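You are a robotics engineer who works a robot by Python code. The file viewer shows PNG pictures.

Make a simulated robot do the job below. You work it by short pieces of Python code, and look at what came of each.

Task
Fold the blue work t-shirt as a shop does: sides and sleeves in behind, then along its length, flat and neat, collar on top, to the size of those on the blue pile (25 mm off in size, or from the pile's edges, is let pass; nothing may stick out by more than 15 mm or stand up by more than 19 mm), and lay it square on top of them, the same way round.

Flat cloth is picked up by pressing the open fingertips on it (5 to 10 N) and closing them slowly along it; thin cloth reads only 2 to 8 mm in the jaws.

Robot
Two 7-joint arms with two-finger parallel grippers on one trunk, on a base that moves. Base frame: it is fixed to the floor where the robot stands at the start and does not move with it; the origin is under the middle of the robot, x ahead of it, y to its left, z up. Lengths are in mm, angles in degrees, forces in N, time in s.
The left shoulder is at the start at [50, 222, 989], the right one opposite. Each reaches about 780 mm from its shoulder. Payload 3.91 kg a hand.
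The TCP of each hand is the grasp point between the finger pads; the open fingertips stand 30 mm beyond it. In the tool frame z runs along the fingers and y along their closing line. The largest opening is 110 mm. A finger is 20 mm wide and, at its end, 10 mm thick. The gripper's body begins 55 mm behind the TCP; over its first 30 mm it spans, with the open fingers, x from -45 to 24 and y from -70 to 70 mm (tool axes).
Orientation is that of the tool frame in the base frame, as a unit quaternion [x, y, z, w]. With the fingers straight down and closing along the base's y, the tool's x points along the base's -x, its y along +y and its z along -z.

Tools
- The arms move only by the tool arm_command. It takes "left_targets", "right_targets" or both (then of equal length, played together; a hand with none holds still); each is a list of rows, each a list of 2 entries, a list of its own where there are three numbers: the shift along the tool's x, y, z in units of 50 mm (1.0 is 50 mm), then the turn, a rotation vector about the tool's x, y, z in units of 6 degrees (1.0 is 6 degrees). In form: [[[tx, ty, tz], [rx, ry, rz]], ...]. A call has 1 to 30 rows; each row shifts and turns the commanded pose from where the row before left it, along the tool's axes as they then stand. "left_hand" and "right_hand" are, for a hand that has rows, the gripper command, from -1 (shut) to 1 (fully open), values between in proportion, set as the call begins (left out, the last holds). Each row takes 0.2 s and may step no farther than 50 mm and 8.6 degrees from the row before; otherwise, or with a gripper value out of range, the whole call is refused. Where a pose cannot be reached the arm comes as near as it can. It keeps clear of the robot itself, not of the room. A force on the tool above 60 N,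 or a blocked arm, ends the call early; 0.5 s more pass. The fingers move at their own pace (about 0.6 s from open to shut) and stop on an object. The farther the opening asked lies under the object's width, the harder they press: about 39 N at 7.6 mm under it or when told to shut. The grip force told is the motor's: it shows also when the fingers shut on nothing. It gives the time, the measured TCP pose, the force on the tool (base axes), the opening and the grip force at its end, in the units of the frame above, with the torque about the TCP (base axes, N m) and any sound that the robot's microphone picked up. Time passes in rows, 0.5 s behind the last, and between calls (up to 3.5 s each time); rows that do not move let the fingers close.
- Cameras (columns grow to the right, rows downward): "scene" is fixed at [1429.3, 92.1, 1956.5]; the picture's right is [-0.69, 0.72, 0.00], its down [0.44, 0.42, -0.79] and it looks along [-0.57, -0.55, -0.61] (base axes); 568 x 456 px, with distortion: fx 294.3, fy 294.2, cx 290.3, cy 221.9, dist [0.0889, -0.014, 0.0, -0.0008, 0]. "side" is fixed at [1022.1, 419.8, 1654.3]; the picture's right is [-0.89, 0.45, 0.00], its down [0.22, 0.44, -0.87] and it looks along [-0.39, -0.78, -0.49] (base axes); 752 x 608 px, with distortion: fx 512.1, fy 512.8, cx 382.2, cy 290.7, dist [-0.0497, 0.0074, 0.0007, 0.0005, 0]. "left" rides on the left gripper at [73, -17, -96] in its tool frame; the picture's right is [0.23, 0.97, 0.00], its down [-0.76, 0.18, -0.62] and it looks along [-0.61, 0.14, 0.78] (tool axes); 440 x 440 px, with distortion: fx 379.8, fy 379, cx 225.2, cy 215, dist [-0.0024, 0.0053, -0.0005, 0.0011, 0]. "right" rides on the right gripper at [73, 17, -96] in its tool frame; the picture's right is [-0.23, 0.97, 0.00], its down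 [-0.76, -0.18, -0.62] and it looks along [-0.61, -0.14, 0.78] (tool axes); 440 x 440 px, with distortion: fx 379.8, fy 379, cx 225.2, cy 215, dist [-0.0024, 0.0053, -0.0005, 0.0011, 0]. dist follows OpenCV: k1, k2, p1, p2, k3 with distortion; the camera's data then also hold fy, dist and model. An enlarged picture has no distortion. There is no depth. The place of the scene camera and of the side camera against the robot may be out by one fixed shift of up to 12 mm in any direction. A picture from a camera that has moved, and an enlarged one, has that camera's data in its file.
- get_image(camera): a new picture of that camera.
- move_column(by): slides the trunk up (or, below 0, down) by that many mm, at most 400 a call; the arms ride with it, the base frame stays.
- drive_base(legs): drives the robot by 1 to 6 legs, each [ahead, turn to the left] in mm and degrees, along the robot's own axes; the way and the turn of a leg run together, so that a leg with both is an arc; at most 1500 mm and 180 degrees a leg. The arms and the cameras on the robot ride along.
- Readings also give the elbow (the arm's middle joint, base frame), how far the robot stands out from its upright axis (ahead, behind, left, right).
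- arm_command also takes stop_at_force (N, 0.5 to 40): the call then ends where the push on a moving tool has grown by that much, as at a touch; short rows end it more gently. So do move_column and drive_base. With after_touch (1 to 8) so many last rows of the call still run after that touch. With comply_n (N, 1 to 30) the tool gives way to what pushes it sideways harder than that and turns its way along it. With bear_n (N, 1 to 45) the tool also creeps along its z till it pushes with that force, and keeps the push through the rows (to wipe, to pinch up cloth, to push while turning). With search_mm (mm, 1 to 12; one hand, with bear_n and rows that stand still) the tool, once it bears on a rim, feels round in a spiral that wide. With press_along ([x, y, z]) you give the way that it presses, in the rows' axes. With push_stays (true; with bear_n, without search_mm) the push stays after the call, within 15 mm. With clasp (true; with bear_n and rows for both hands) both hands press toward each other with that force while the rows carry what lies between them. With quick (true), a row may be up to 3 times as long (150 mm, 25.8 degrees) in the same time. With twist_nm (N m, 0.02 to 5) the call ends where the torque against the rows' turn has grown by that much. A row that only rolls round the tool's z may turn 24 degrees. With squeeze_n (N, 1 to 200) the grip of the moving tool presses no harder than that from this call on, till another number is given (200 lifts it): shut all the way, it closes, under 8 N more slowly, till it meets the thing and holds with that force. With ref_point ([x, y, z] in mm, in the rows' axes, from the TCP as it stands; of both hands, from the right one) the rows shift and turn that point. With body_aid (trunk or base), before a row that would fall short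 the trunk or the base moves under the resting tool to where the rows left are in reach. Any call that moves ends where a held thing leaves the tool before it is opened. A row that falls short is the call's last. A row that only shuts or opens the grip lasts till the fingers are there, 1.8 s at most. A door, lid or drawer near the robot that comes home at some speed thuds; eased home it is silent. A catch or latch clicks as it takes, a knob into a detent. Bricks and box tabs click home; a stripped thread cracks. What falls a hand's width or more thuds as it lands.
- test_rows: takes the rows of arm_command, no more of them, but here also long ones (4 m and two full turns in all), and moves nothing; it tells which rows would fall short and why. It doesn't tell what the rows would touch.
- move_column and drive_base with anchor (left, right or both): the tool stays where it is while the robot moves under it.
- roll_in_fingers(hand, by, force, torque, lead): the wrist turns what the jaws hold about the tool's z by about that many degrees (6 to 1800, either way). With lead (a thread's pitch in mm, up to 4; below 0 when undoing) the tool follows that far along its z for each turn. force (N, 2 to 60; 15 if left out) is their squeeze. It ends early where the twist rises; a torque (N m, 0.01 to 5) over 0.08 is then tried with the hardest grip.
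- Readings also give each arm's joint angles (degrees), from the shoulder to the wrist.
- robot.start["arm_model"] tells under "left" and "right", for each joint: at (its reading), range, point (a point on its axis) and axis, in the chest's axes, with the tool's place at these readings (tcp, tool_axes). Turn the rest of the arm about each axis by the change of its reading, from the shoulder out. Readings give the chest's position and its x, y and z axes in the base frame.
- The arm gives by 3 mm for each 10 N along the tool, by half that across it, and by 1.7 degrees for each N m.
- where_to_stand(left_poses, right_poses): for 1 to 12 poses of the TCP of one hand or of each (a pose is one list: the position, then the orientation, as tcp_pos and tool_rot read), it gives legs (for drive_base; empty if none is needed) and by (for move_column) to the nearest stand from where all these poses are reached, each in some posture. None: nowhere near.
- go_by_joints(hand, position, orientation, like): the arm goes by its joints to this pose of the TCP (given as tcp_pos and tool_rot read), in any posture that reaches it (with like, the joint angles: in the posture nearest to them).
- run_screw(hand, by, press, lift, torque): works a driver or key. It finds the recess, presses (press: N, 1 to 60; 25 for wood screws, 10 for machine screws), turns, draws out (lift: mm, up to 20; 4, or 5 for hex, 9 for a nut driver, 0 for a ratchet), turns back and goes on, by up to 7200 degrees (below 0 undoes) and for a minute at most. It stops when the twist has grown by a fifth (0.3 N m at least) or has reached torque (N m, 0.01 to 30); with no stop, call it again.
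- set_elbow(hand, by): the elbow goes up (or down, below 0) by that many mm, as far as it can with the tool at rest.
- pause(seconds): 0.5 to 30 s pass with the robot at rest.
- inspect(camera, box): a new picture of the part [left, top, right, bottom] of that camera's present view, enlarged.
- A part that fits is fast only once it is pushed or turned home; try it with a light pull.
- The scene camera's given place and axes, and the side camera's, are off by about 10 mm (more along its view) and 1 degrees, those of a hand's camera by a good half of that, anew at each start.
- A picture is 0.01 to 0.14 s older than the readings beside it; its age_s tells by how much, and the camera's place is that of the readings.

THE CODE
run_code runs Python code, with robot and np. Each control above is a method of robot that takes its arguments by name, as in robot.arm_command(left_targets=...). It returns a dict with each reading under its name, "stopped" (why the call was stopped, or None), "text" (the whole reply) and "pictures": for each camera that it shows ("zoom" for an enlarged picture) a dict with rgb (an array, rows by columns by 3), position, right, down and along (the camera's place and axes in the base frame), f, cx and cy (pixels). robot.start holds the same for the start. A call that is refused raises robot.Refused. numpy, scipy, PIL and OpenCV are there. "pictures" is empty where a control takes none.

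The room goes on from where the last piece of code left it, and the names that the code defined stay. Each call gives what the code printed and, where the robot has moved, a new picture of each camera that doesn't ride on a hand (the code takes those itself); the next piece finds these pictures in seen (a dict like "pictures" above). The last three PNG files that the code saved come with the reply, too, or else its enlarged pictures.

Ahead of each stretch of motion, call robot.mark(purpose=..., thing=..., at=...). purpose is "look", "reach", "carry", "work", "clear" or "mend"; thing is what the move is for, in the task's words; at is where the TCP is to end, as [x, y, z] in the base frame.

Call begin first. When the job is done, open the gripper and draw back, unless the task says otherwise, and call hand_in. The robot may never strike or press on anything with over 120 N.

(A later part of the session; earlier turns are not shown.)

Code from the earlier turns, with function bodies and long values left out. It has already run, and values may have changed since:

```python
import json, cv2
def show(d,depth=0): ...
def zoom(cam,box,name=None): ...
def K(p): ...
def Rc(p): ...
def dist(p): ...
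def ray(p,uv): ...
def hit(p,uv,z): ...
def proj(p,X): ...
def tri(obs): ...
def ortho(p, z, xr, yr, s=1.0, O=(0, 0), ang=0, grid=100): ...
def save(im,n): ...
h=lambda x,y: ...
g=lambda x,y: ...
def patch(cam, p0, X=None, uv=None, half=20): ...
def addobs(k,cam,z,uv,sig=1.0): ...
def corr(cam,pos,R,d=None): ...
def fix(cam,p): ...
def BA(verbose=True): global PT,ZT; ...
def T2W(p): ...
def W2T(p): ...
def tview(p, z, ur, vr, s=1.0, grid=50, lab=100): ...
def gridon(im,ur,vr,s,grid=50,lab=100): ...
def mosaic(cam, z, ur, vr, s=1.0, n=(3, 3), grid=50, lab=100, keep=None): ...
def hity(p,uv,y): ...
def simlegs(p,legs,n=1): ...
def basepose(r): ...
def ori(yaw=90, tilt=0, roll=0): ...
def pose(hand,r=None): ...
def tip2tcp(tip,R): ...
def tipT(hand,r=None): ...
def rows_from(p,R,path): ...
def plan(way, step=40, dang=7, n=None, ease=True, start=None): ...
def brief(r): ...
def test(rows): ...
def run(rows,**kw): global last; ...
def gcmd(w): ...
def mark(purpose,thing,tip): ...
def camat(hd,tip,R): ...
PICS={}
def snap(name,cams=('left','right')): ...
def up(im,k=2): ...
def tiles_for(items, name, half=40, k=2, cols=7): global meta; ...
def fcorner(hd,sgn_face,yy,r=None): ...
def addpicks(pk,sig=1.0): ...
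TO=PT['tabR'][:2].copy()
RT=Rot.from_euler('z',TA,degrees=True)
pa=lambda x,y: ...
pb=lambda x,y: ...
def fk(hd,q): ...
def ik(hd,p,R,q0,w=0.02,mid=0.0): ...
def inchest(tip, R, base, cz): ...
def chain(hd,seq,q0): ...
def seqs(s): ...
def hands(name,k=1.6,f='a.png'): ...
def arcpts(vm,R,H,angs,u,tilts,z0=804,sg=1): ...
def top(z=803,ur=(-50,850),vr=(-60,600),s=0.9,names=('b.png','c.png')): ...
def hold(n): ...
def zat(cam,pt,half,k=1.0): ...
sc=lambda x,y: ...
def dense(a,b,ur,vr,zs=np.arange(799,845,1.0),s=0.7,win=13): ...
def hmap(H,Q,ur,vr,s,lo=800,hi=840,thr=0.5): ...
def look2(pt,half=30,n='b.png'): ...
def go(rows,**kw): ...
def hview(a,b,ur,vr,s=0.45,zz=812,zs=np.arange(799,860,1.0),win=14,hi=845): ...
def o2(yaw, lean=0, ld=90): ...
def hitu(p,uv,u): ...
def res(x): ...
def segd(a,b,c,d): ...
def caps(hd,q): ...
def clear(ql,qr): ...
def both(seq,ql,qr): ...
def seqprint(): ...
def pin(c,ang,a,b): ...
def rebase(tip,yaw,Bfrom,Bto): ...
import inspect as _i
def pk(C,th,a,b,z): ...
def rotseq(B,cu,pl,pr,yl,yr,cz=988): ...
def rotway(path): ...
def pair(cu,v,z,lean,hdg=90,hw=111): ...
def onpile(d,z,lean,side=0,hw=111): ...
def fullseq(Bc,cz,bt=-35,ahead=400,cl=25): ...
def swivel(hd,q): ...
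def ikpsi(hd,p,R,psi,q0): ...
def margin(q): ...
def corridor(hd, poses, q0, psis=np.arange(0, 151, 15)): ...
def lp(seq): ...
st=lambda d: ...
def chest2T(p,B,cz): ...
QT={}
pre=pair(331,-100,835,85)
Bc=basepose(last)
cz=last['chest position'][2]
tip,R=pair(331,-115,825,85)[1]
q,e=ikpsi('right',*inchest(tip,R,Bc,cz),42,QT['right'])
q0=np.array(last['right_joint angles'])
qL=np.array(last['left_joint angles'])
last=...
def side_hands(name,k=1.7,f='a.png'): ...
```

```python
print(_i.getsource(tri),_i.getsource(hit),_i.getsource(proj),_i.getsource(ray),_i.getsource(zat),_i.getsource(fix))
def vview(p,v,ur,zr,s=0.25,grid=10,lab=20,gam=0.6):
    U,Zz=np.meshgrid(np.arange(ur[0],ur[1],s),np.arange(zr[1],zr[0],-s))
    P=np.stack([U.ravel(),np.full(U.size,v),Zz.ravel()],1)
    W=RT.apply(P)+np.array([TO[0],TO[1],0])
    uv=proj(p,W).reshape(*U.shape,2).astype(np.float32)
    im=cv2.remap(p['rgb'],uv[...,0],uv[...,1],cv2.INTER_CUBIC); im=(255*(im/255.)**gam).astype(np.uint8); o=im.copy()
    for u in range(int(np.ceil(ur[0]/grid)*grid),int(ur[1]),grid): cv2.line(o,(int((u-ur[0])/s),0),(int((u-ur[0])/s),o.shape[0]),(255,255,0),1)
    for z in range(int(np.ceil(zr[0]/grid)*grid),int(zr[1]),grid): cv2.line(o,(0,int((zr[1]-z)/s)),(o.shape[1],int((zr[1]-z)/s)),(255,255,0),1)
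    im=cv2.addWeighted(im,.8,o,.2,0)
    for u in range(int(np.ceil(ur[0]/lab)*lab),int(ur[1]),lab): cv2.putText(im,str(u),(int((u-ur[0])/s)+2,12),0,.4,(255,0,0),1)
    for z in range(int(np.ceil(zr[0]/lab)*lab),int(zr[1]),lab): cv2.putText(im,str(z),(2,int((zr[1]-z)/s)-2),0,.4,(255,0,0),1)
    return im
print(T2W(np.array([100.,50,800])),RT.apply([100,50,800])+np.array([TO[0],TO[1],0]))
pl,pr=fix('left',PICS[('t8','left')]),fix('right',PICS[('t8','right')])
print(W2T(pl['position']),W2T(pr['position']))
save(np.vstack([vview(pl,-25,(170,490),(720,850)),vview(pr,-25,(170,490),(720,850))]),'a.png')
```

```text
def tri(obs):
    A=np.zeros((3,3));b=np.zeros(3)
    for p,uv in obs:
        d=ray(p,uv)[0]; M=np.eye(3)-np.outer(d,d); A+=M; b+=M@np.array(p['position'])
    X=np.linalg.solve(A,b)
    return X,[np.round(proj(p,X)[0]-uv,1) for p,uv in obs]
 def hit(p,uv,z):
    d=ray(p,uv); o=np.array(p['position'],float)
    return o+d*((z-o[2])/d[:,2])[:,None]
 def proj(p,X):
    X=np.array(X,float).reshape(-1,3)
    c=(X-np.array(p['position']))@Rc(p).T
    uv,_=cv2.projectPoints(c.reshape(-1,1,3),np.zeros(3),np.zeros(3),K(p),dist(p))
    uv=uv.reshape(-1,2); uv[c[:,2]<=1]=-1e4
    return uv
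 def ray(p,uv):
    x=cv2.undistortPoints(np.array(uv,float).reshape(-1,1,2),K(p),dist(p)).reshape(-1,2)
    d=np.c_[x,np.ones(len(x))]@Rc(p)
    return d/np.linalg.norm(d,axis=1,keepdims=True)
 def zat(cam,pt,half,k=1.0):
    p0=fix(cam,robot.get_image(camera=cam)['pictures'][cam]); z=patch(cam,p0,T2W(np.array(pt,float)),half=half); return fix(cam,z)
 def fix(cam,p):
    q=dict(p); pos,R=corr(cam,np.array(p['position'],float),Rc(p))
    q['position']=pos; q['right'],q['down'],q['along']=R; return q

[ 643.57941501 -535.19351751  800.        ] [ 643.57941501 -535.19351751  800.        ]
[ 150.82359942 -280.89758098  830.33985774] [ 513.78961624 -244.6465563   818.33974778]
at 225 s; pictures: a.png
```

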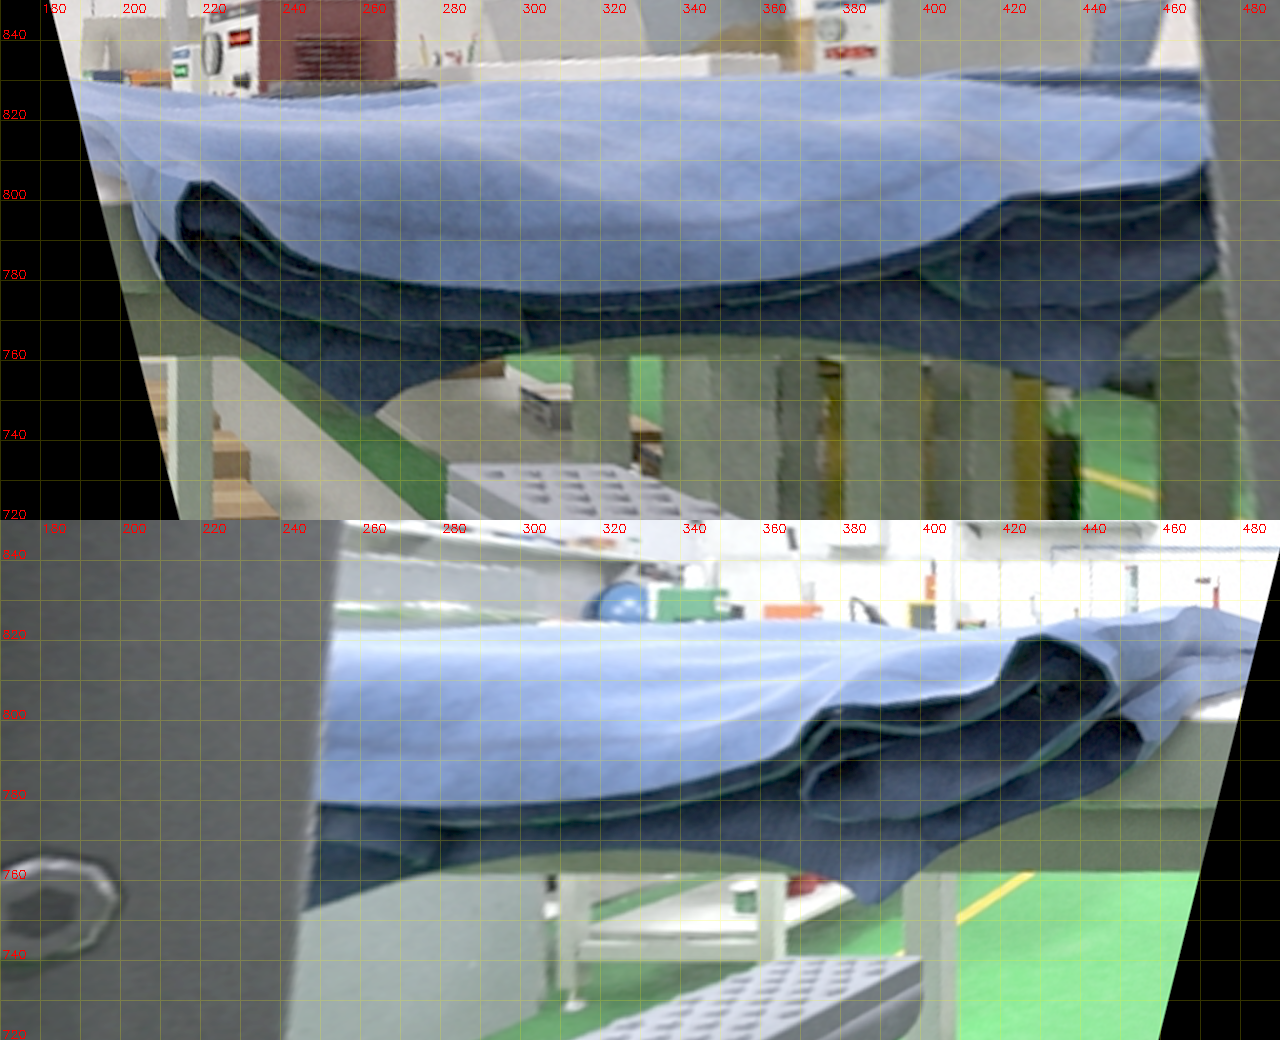

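```python
LE=110
RL=lambda le:o2(0,le,90); RR=lambda le:o2(180,le,90)
way={'left':[((223,-85,795),RL(102)),((224,-50,789),RL(LE)),((224,-21.5,789),RL(LE))],
     'right':[((441,-80,808),RR(102)),((440,-50,804),RR(LE)),((440,-21.5,804),RR(LE))]}
rows=plan(way,step=18,dang=4)
# rehearse the clamp and lift behind it
w2={'left':way['left']+[((224,-7.4,803),RL(LE))]+[((cu-108,v,z),RL(le)) for cu,v,z,le in [(332,10,850,98),(340,30,910,86),(360,45,980,76),(380,45,1070,68),(392,20,1160,64)]],
    'right':way['right']+[((440,-7.4,803),RR(LE))]+[((cu+108,v,z),RR(le)) for cu,v,z,le in [(332,10,850,98),(340,30,910,86),(360,45,980,76),(380,45,1070,68),(392,20,1160,64)]]}
t=test(plan(w2,step=45,dang=8,ease=False))
t=test(rows)
```

```text
14 rows: every row is in reach
10 rows: every row is in reach
at 225 s; pictures: scene, side
```

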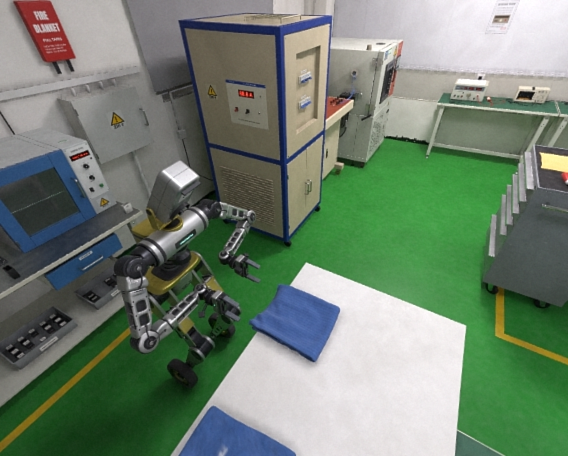

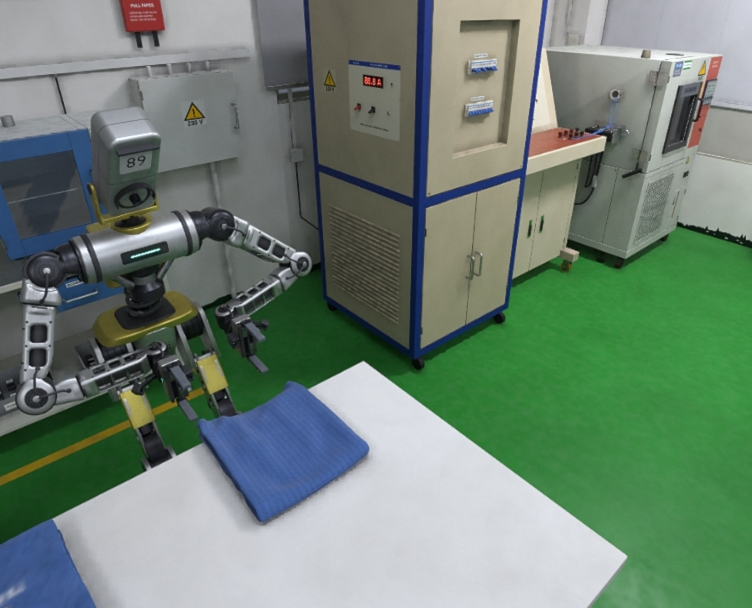

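```python
bv=basepose(last)[1]
lay=[(540,1110,58),(630,1050,50),(670,1000,42),(500,1000,32),(370,985,22),(400,935,0),(425,885,-21),(442,852,-33),(480,856,-33)]
w3={'left':w2['left']+[((392-108,bv+a,z),RL(le)) for a,z,le in lay],'right':w2['right']+[((392+108,bv+a,z),RR(le)) for a,z,le in lay]}
rr={h:rows_from(*pose(h),[(tip2tcp(t_,R_),R_) for t_,R_ in w]) for h,w in w3.items()}
t=test(rr)
mark('reach','blue work t-shirt',way['left'][-1][0])
run(rows,left_hand=gcmd(80),right_hand=gcmd(80))
snap('t9'); side_hands('t9')
a,b=look2((440,-20,800),half=16,n='b.png')
```

```text
18 rows: every row is in reach
t 227.6 stopped None base [ 391.8 -506.9   90.1] chest z 1110.9
left tip [224.2 -20.9 789.4] z-axis [0.   0.94 0.34] y-axis [ 0.   -0.34  0.94] F [ 1.4 -4.2  3.2] w 80.3 gf 0.2 q [22.2, 33.9, -78.2, 84.3, -89.6, -76.5, 39.5] elb [  21. -357.  874.]
right tip [439.5 -21.1 804. ] z-axis [0.   0.94 0.34] y-axis [-0.    0.34 -0.94] F [ 1.3 -0.7  0.5] w 79.8 gf 0.0 q [28.9, 17.2, -87.2, 78.9, -82.4, -83.4, 27.5] elb [ 683. -313.  857.]
["left joints allow a turn about the tool's z of: [210.0, -130.0]", "right joints allow a turn about the tool's z of: [140.0, -200.0]", 'stops so far: 2']
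at 228 s; pictures: scene, side, a.png, b.png
```

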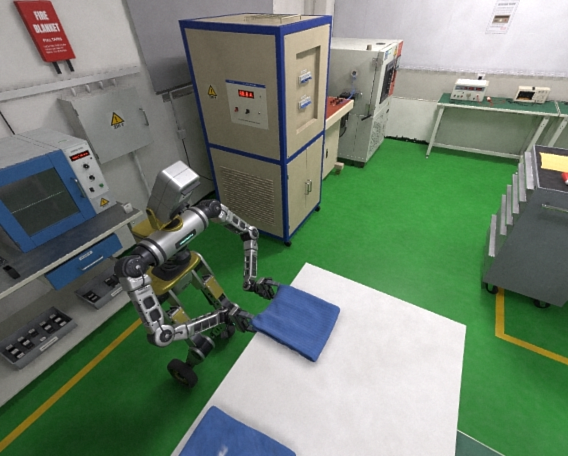

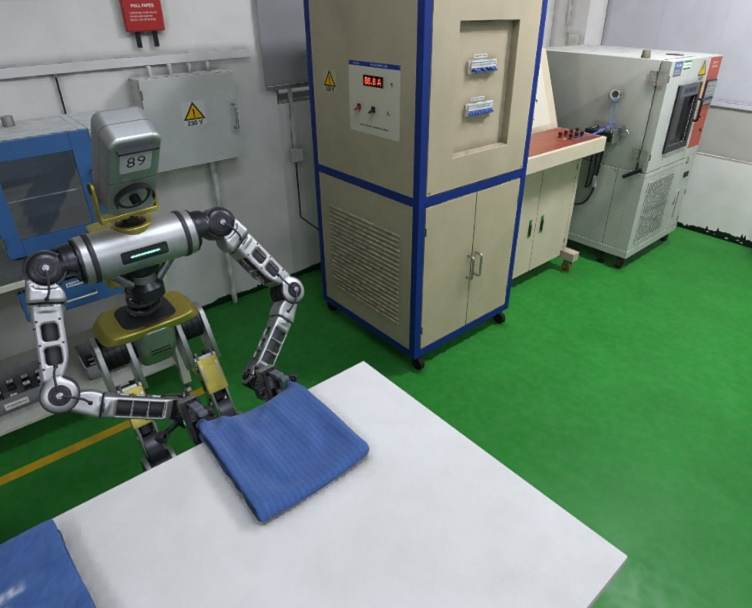

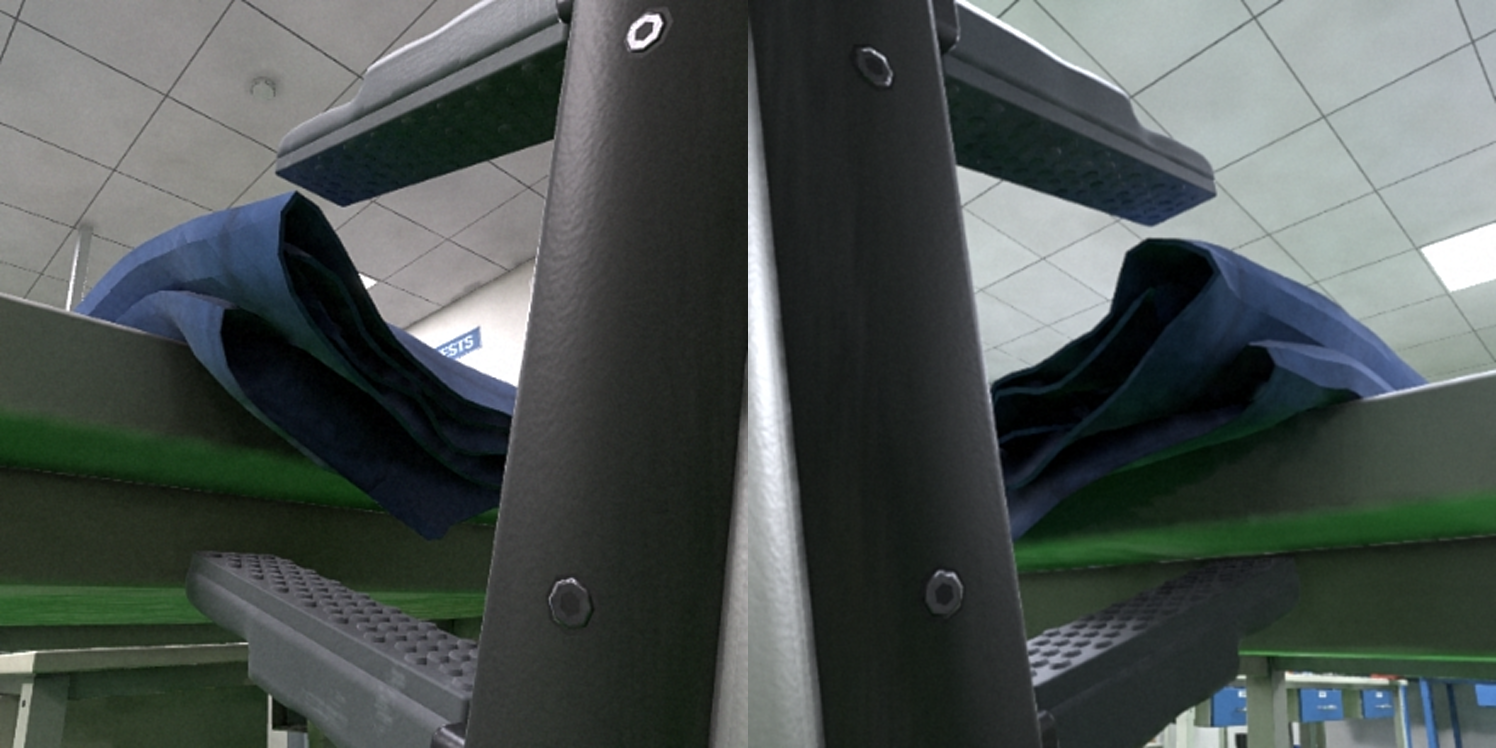

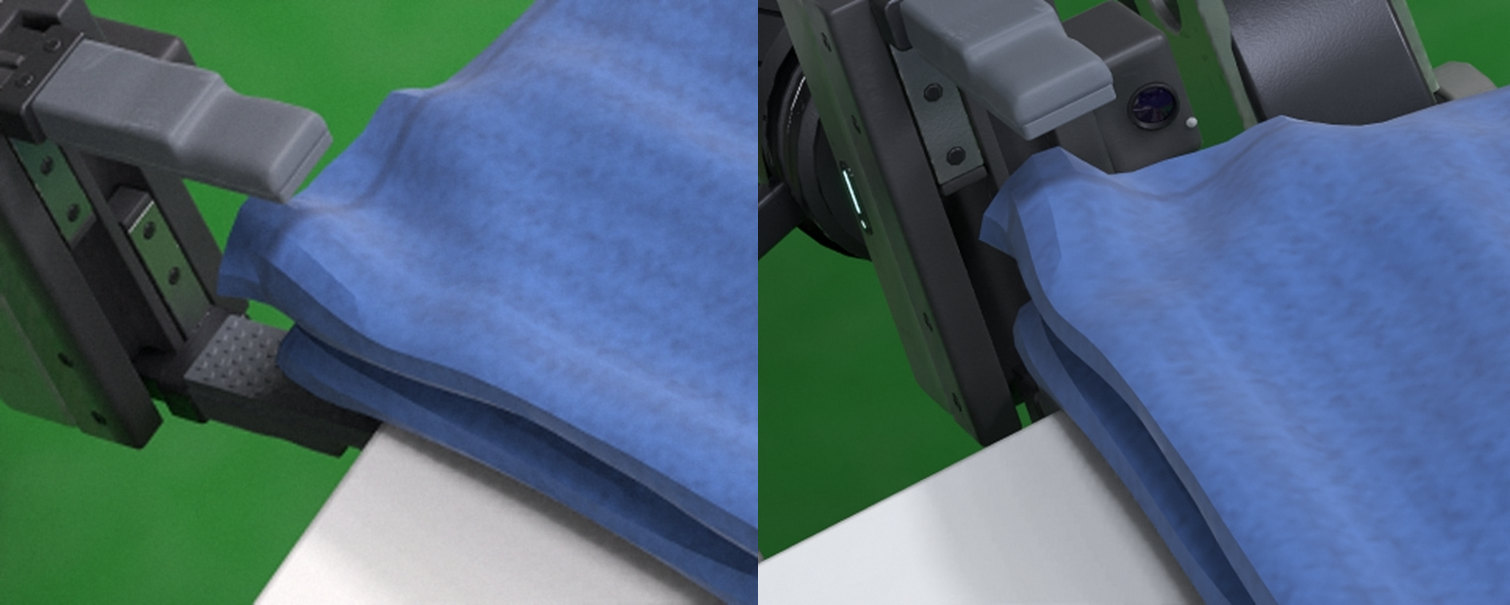

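```python
def overlay(p,lines,k=2,gam=0.6,rot=0):
    im=up((255*(p['rgb']/255.)**gam).astype(np.uint8),k).copy()
    for pts,col in lines:
        P=np.array([T2W(np.array(x,float)) for x in pts]); uv=(proj(p,P)+.5)*k-.5
        for i in range(len(uv)):
            if np.all(np.abs(uv[i])<5000): cv2.circle(im,tuple(np.round(uv[i]).astype(int)),2,col,-1)
    return np.ascontiguousarray(np.rot90(im,rot))
def fingerpts(hd):
    p,R=pose(hd); w=last[hd+'_grip_width']/2
    return [W2T(p+R.apply([x,y,30])) for x in(-10,10) for y in(-w,w)]
edge=[([(u,0,800) for u in range(150,520,6)],(255,0,0)),([(u,0,775) for u in range(150,520,6)],(255,255,0))]
pl,pr=fix('left',PICS[('t9','left')]),fix('right',PICS[('t9','right')])
save(np.hstack([overlay(pl,edge+[(fingerpts('left'),(0,255,255))],1.7,rot=1),overlay(pr,edge+[(fingerpts('right'),(0,255,255))],1.7,rot=3)]),'a.png')
save(np.hstack([overlay(a,edge[:1]+[(fingerpts('right'),(0,255,255))],1.335,1)[:605],overlay(b,edge[:1]+[(fingerpts('right'),(0,255,255))],1,1)[:605]]),'b.png')
a2,b2=look2((222,-20,800),half=16,n='c.png')
save(np.hstack([overlay(a2,edge[:1]+[(fingerpts('left'),(0,255,255))],1.335,1)[:605],overlay(b2,edge[:1]+[(fingerpts('left'),(0,255,255))],1,1)[:605]]),'c.png')
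```

```text
at 228 s; pictures: a.png, b.png, c.png
```

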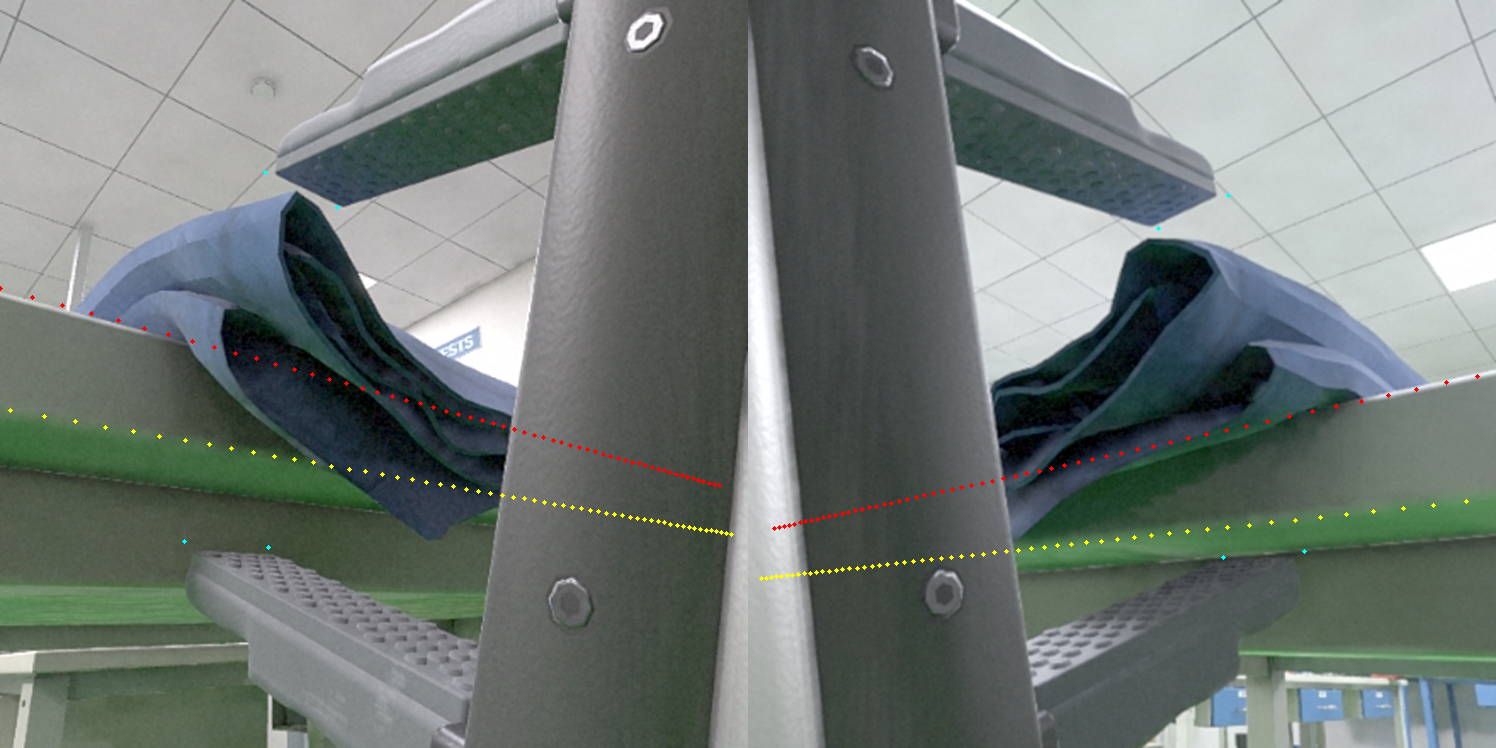

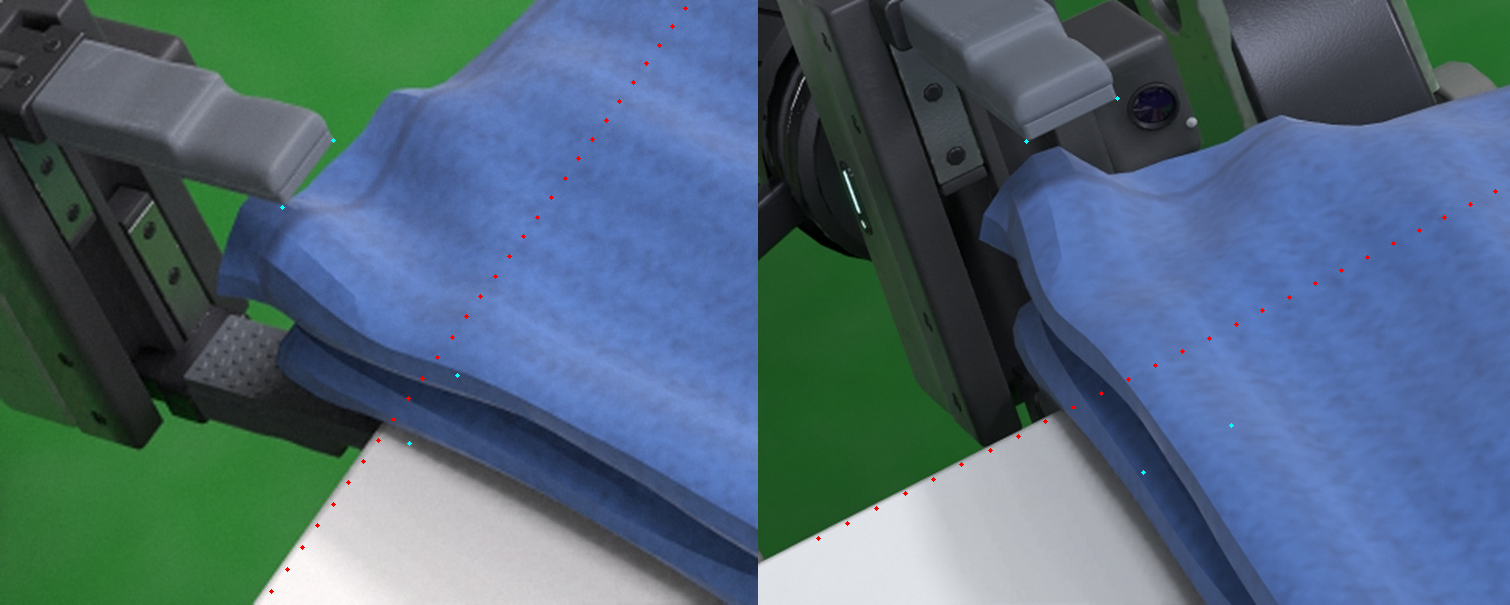

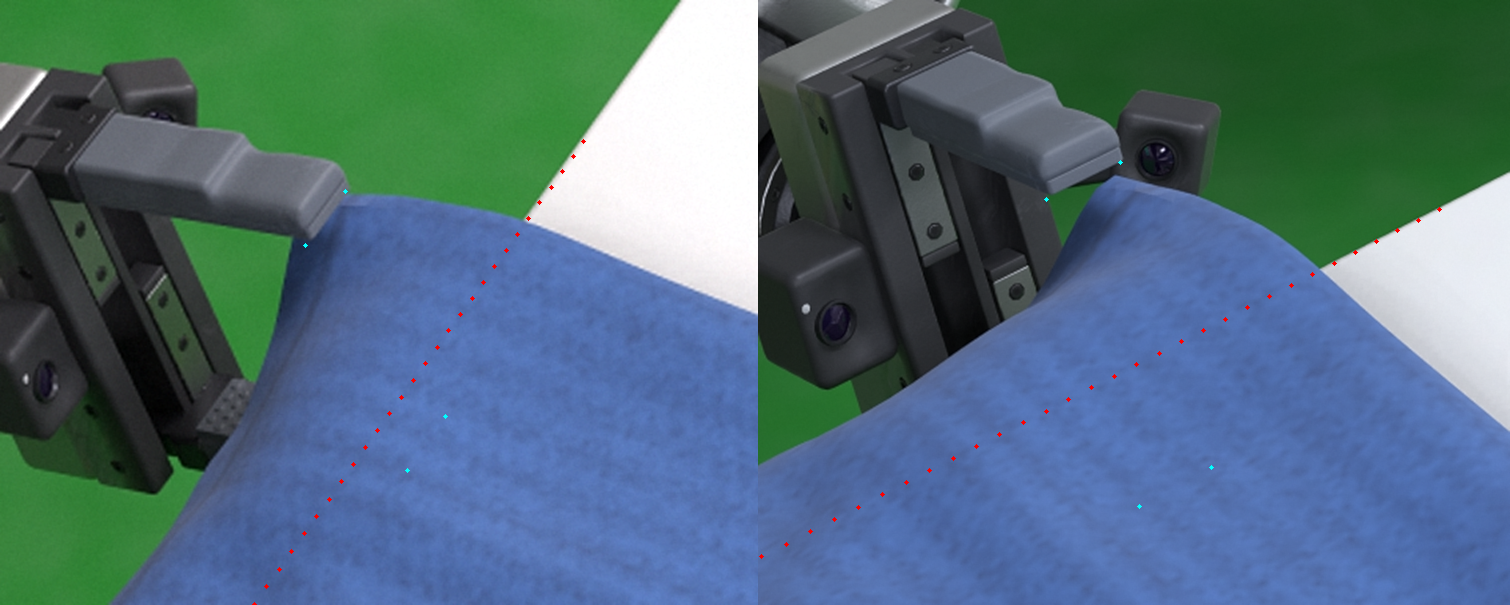

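```python
rows=plan({'left':[((224,-11.7,805),RL(LE))],'right':[((440,-12.3,807),RR(LE))]},n=13,ease=False)
rows={h:hold(1)+r for h,r in rows.items()}
mark('reach','blue work t-shirt',(224,-8,803))
go(rows,left_hand=gcmd(34),right_hand=gcmd(34),squeeze_n=7.5)
snap('t10')
def side_hands(name,k=1.7,f='a.png',gam=0.65):
    g=lambda im:(255*(im/255.)**gam).astype(np.uint8)
    save(np.hstack([up(np.rot90(g(PICS[(name,'left')]['rgb']),1),k),up(np.rot90(g(PICS[(name,'right')]['rgb']),3),k)]),f)
side_hands('t10')
a,b=look2((440,-20,800),half=16,n='b.png'); a2,b2=look2((222,-20,800),half=16,n='c.png')
```

```text
14 rows: every row is in reach
t 234.6 stopped None base [ 391.8 -506.9   90.1] chest z 1110.9
left tip [224.3 -13.2 804.5] z-axis [0.   0.94 0.34] y-axis [ 0.   -0.34  0.94] F [ 3.7 -5.1 -3.8] w 32.5 gf 0.7 q [23.1, 35.1, -77.2, 87.3, -88.1, -74.7, 37.4] elb [  16. -354.  878.]
right tip [439.7 -13.  806.9] z-axis [-0.    0.94  0.34] y-axis [ 0.01  0.34 -0.94] F [1.1 0.  0.6] w 31.6 gf 0.1 q [29.7, 17.0, -86.7, 78.2, -82.2, -82.4, 27.5] elb [ 683. -309.  859.]
["left joints allow a turn about the tool's z of: [210.0, -130.0]", "right joints allow a turn about the tool's z of: [140.0, -200.0]", 'stops so far: 2']
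at 235 s; pictures: scene, side, a.png, b.png, c.png
```

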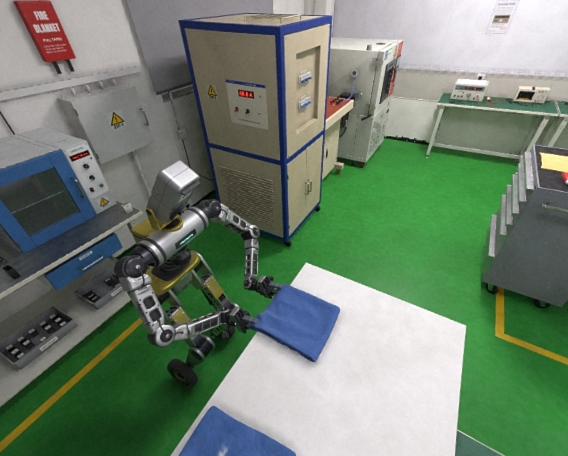

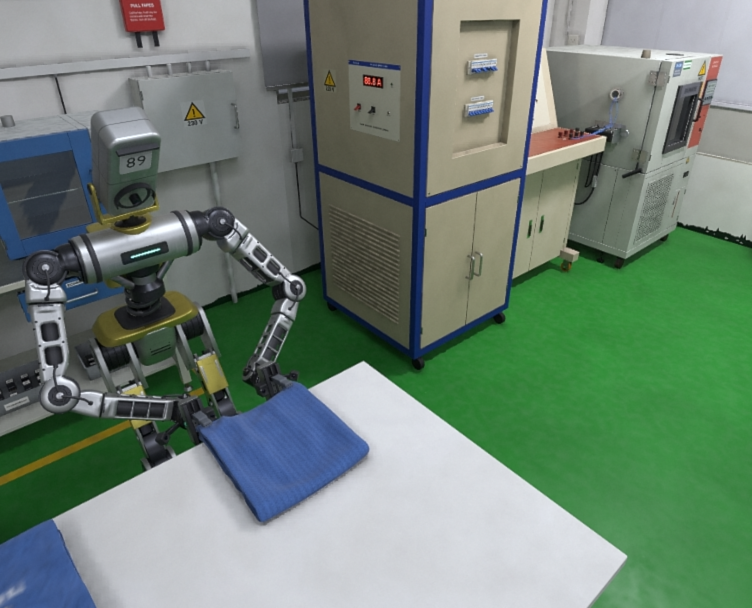

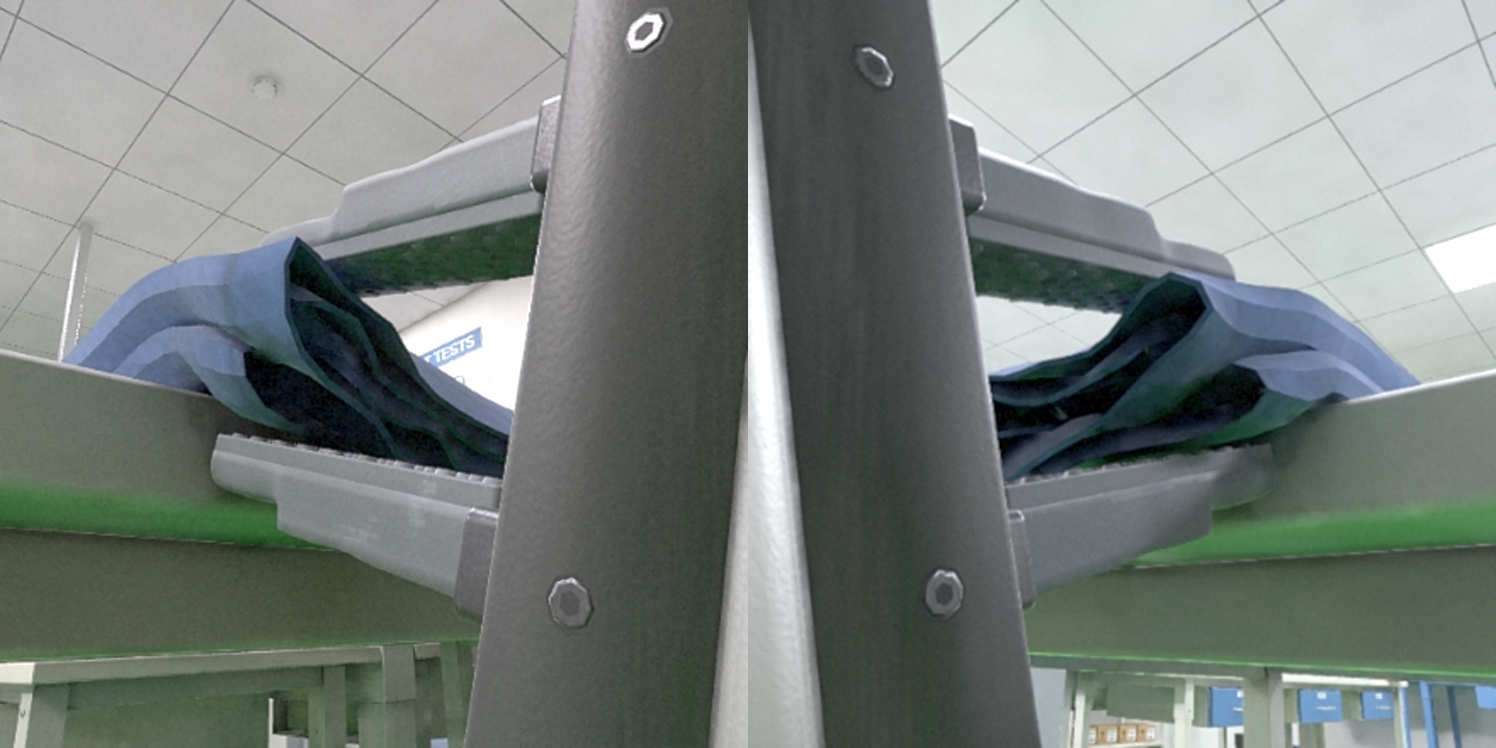

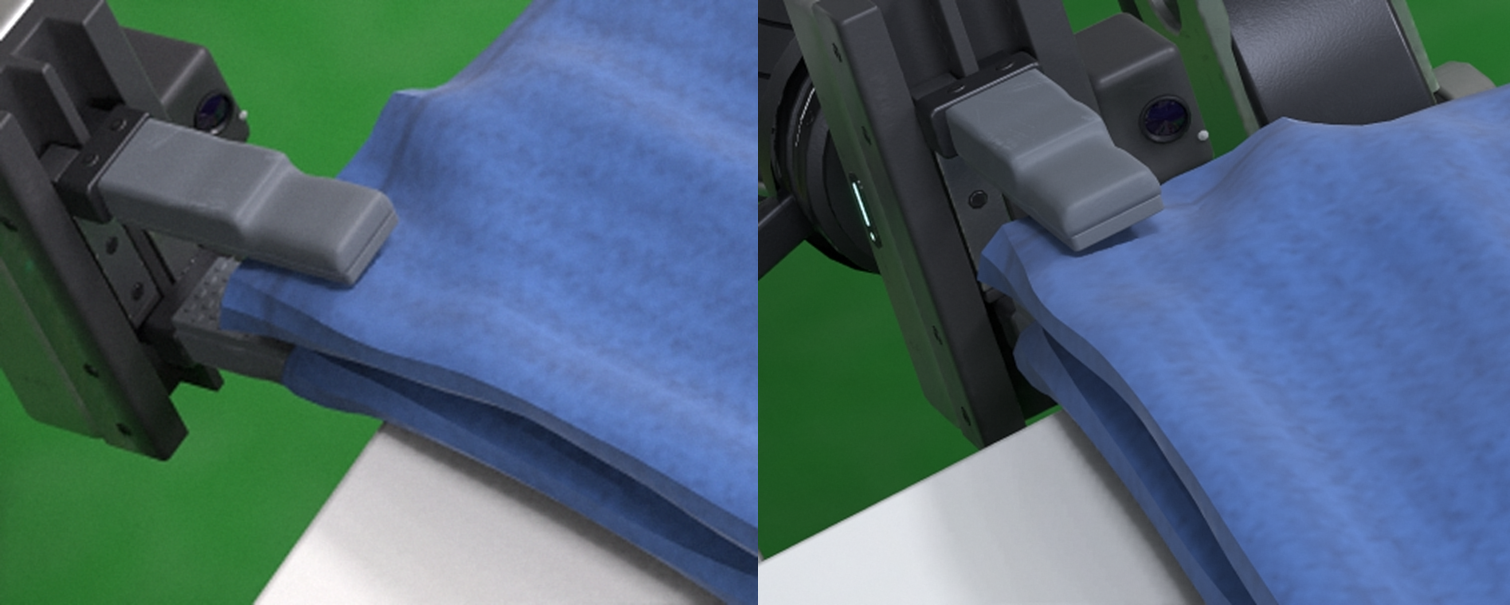

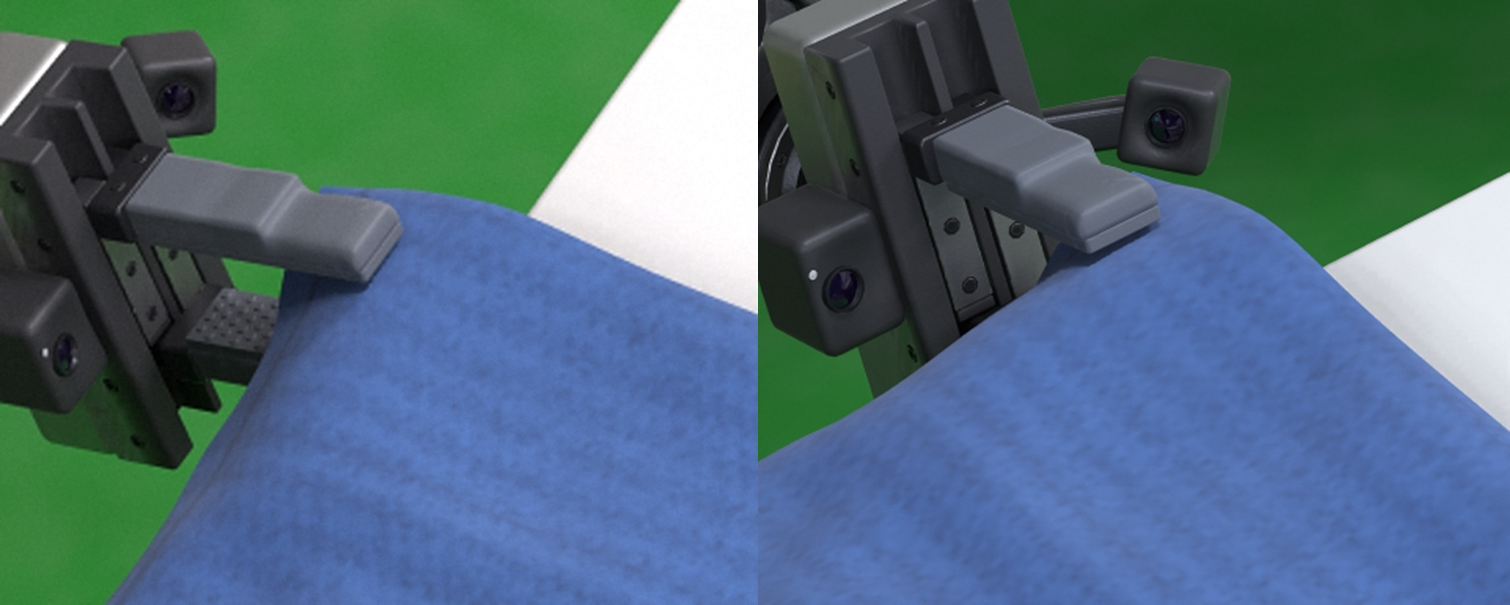

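```python
rows=plan({'left':[((224.3,-9.5,803.5),RL(LE))],'right':[((439.7,-9.3,803.5),RR(LE))]},n=6,ease=False)
rows={h:hold(1)+r+hold(1) for h,r in rows.items()}
go(rows,left_hand=-1,right_hand=-1,squeeze_n=25)
snap('t11'); side_hands('t11')
a,b=look2((440,-20,800),half=16,n='b.png'); a2,b2=look2((222,-20,800),half=16,n='c.png')
```

```text
8 rows: every row is in reach
t 237.6 stopped None base [ 391.8 -506.9   90.1] chest z 1110.9
left tip [224.4  -9.  804.2] z-axis [-0.    0.94  0.35] y-axis [-0.   -0.35  0.94] F [-0.8 -5.1  1.5] w 7.0 gf 28.7 q [23.5, 34.4, -77.0, 86.0, -88.4, -74.7, 38.2] elb [  18. -352.  878.]
right tip [439.1  -9.5 804.5] z-axis [-0.    0.94  0.34] y-axis [ 0.    0.34 -0.94] F [ 1.7 -1.1  1.6] w 7.0 gf 27.8 q [29.8, 16.5, -86.4, 77.1, -81.9, -82.0, 28.4] elb [ 680. -309.  859.]
["left joints allow a turn about the tool's z of: [210.0, -130.0]", "right joints allow a turn about the tool's z of: [140.0, -200.0]", 'stops so far: 2']
at 238 s; pictures: scene, side, a.png, b.png, c.png
```

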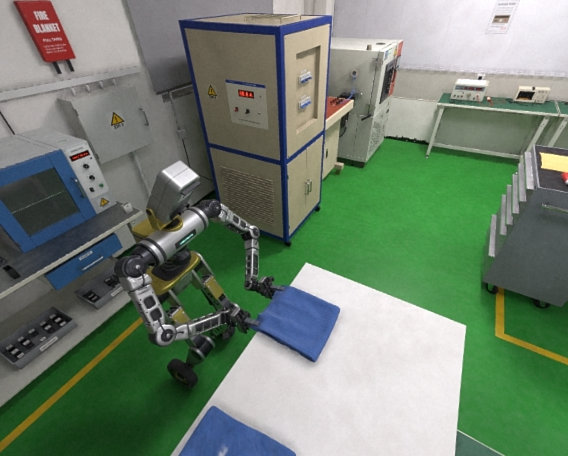

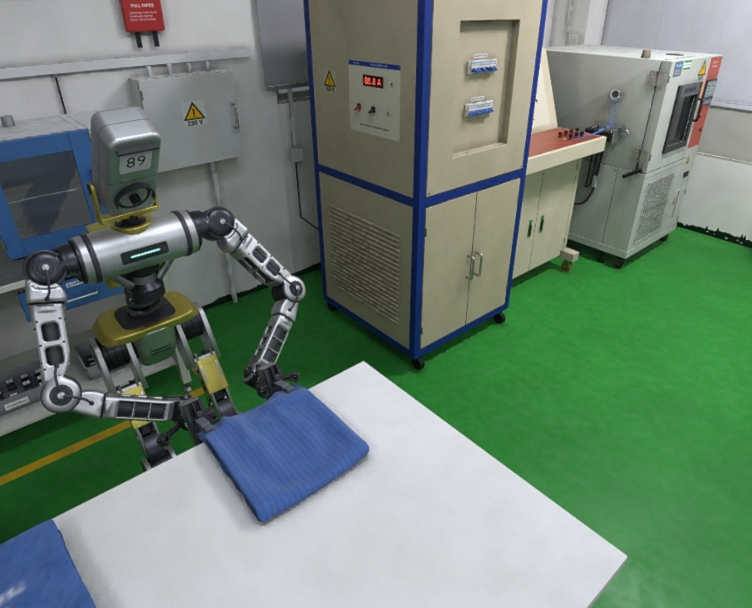

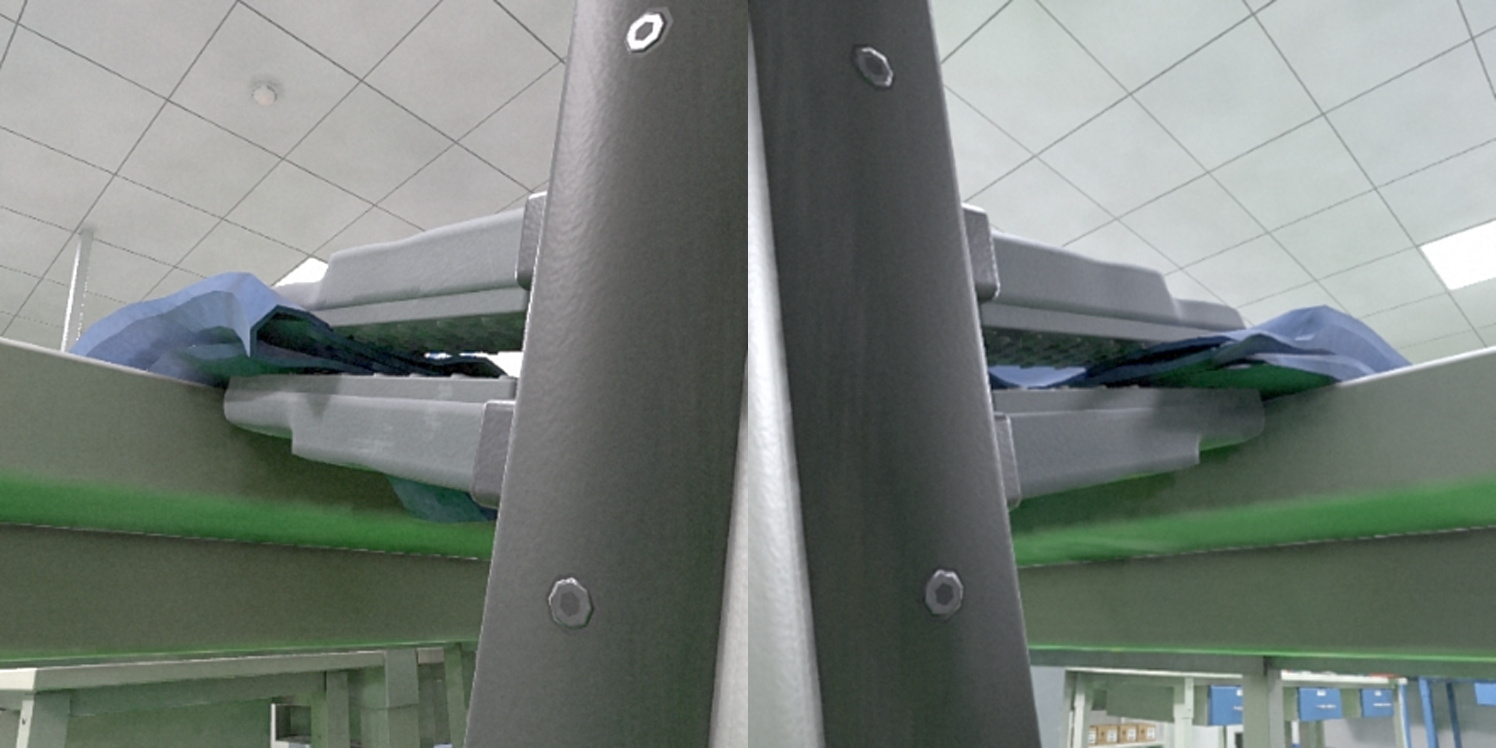

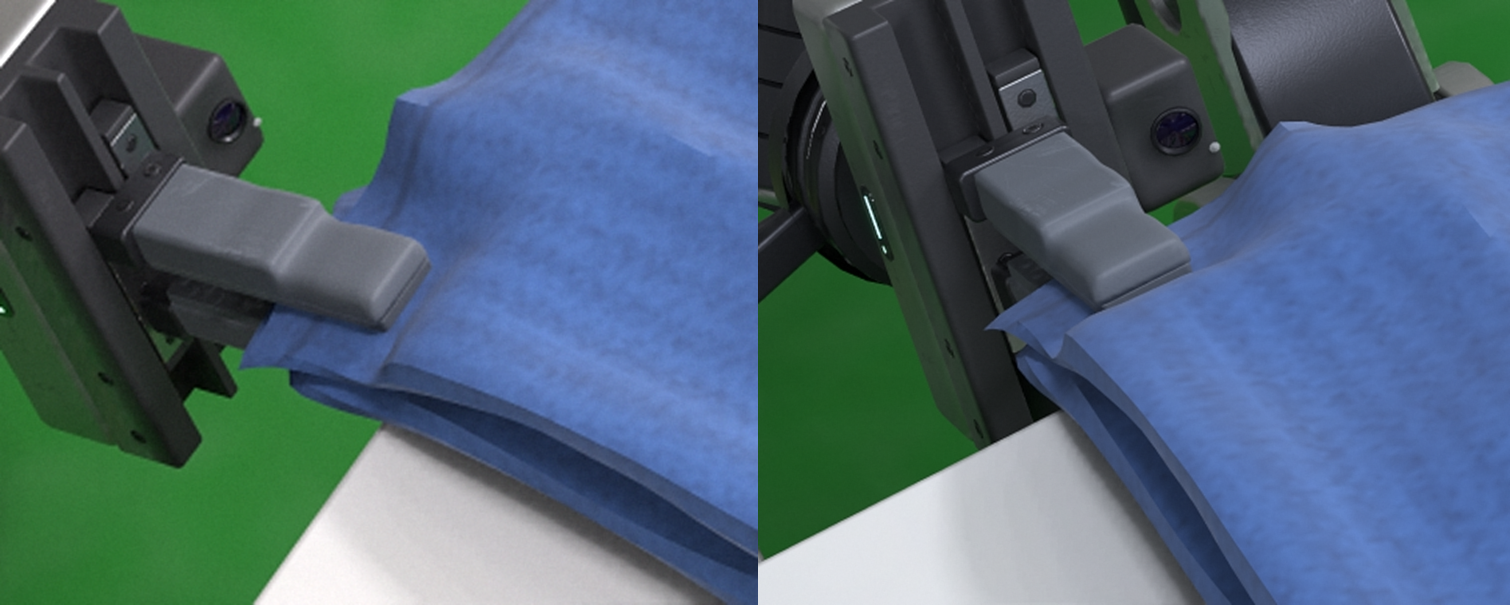

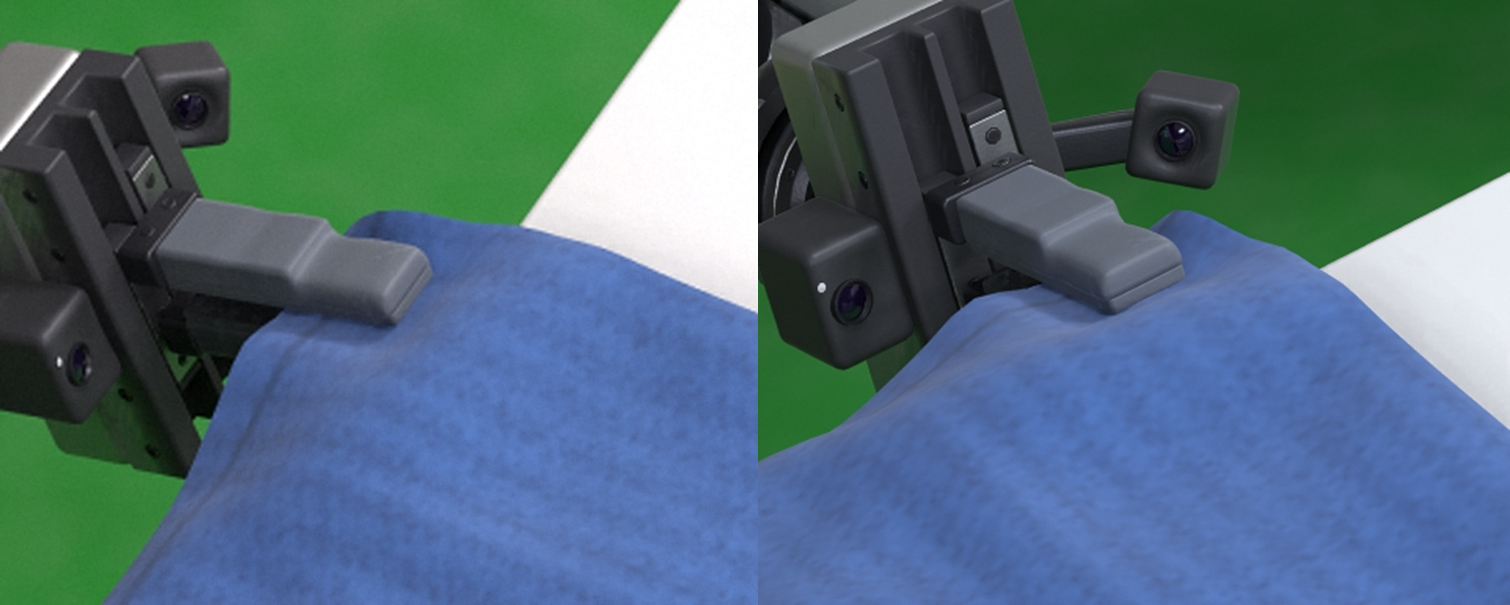

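```python
LP=[(332,107.5,-8,826,105),(332,108,8,870,95),(334,108.5,30,930,85),(345,109,45,1000,76),(370,109.5,42,1085,69),(392,109.5,25,1165,64)]
way={'left':[((cu-hw,v,z),RL(le)) for cu,hw,v,z,le in LP],'right':[((cu+hw,v,z),RR(le)) for cu,hw,v,z,le in LP]}
rows=plan(way,step=24,dang=5)
mark('carry','blue work t-shirt',way['left'][-1][0])
go(rows)
snap('t12'); side_hands('t12')
a,b=look2((392,25,1020),half=62,n='b.png')
```

```text
19 rows: every row is in reach
t 241.8 stopped None base [ 391.8 -506.9   90.1] chest z 1110.1
left tip [ 281.8   24.1 1165.5] z-axis [ 0.    0.9  -0.43] y-axis [-0.    0.43  0.9 ] F [ 1.2 -1.3 -1.2] w 6.7 gf 27.8 q [80.8, 25.2, -47.3, 117.4, 30.9, -107.1, -34.3] elb [  56. -184. 1080.]
right tip [ 503.    23.9 1165.1] z-axis [-0.    0.9  -0.44] y-axis [-0.   -0.44 -0.9 ] F [-0.7 -0.8 -1. ] w 7.0 gf 26.8 q [74.1, 18.7, -38.7, 117.7, 22.5, -112.3, -43.0] elb [ 698. -174. 1047.]
["left joints allow a turn about the tool's z of: [160.0, -260.0]", "right joints allow a turn about the tool's z of: [220.0, -160.0]", 'stops so far: 2']
at 243 s; pictures: scene, side, a.png, b.png
```

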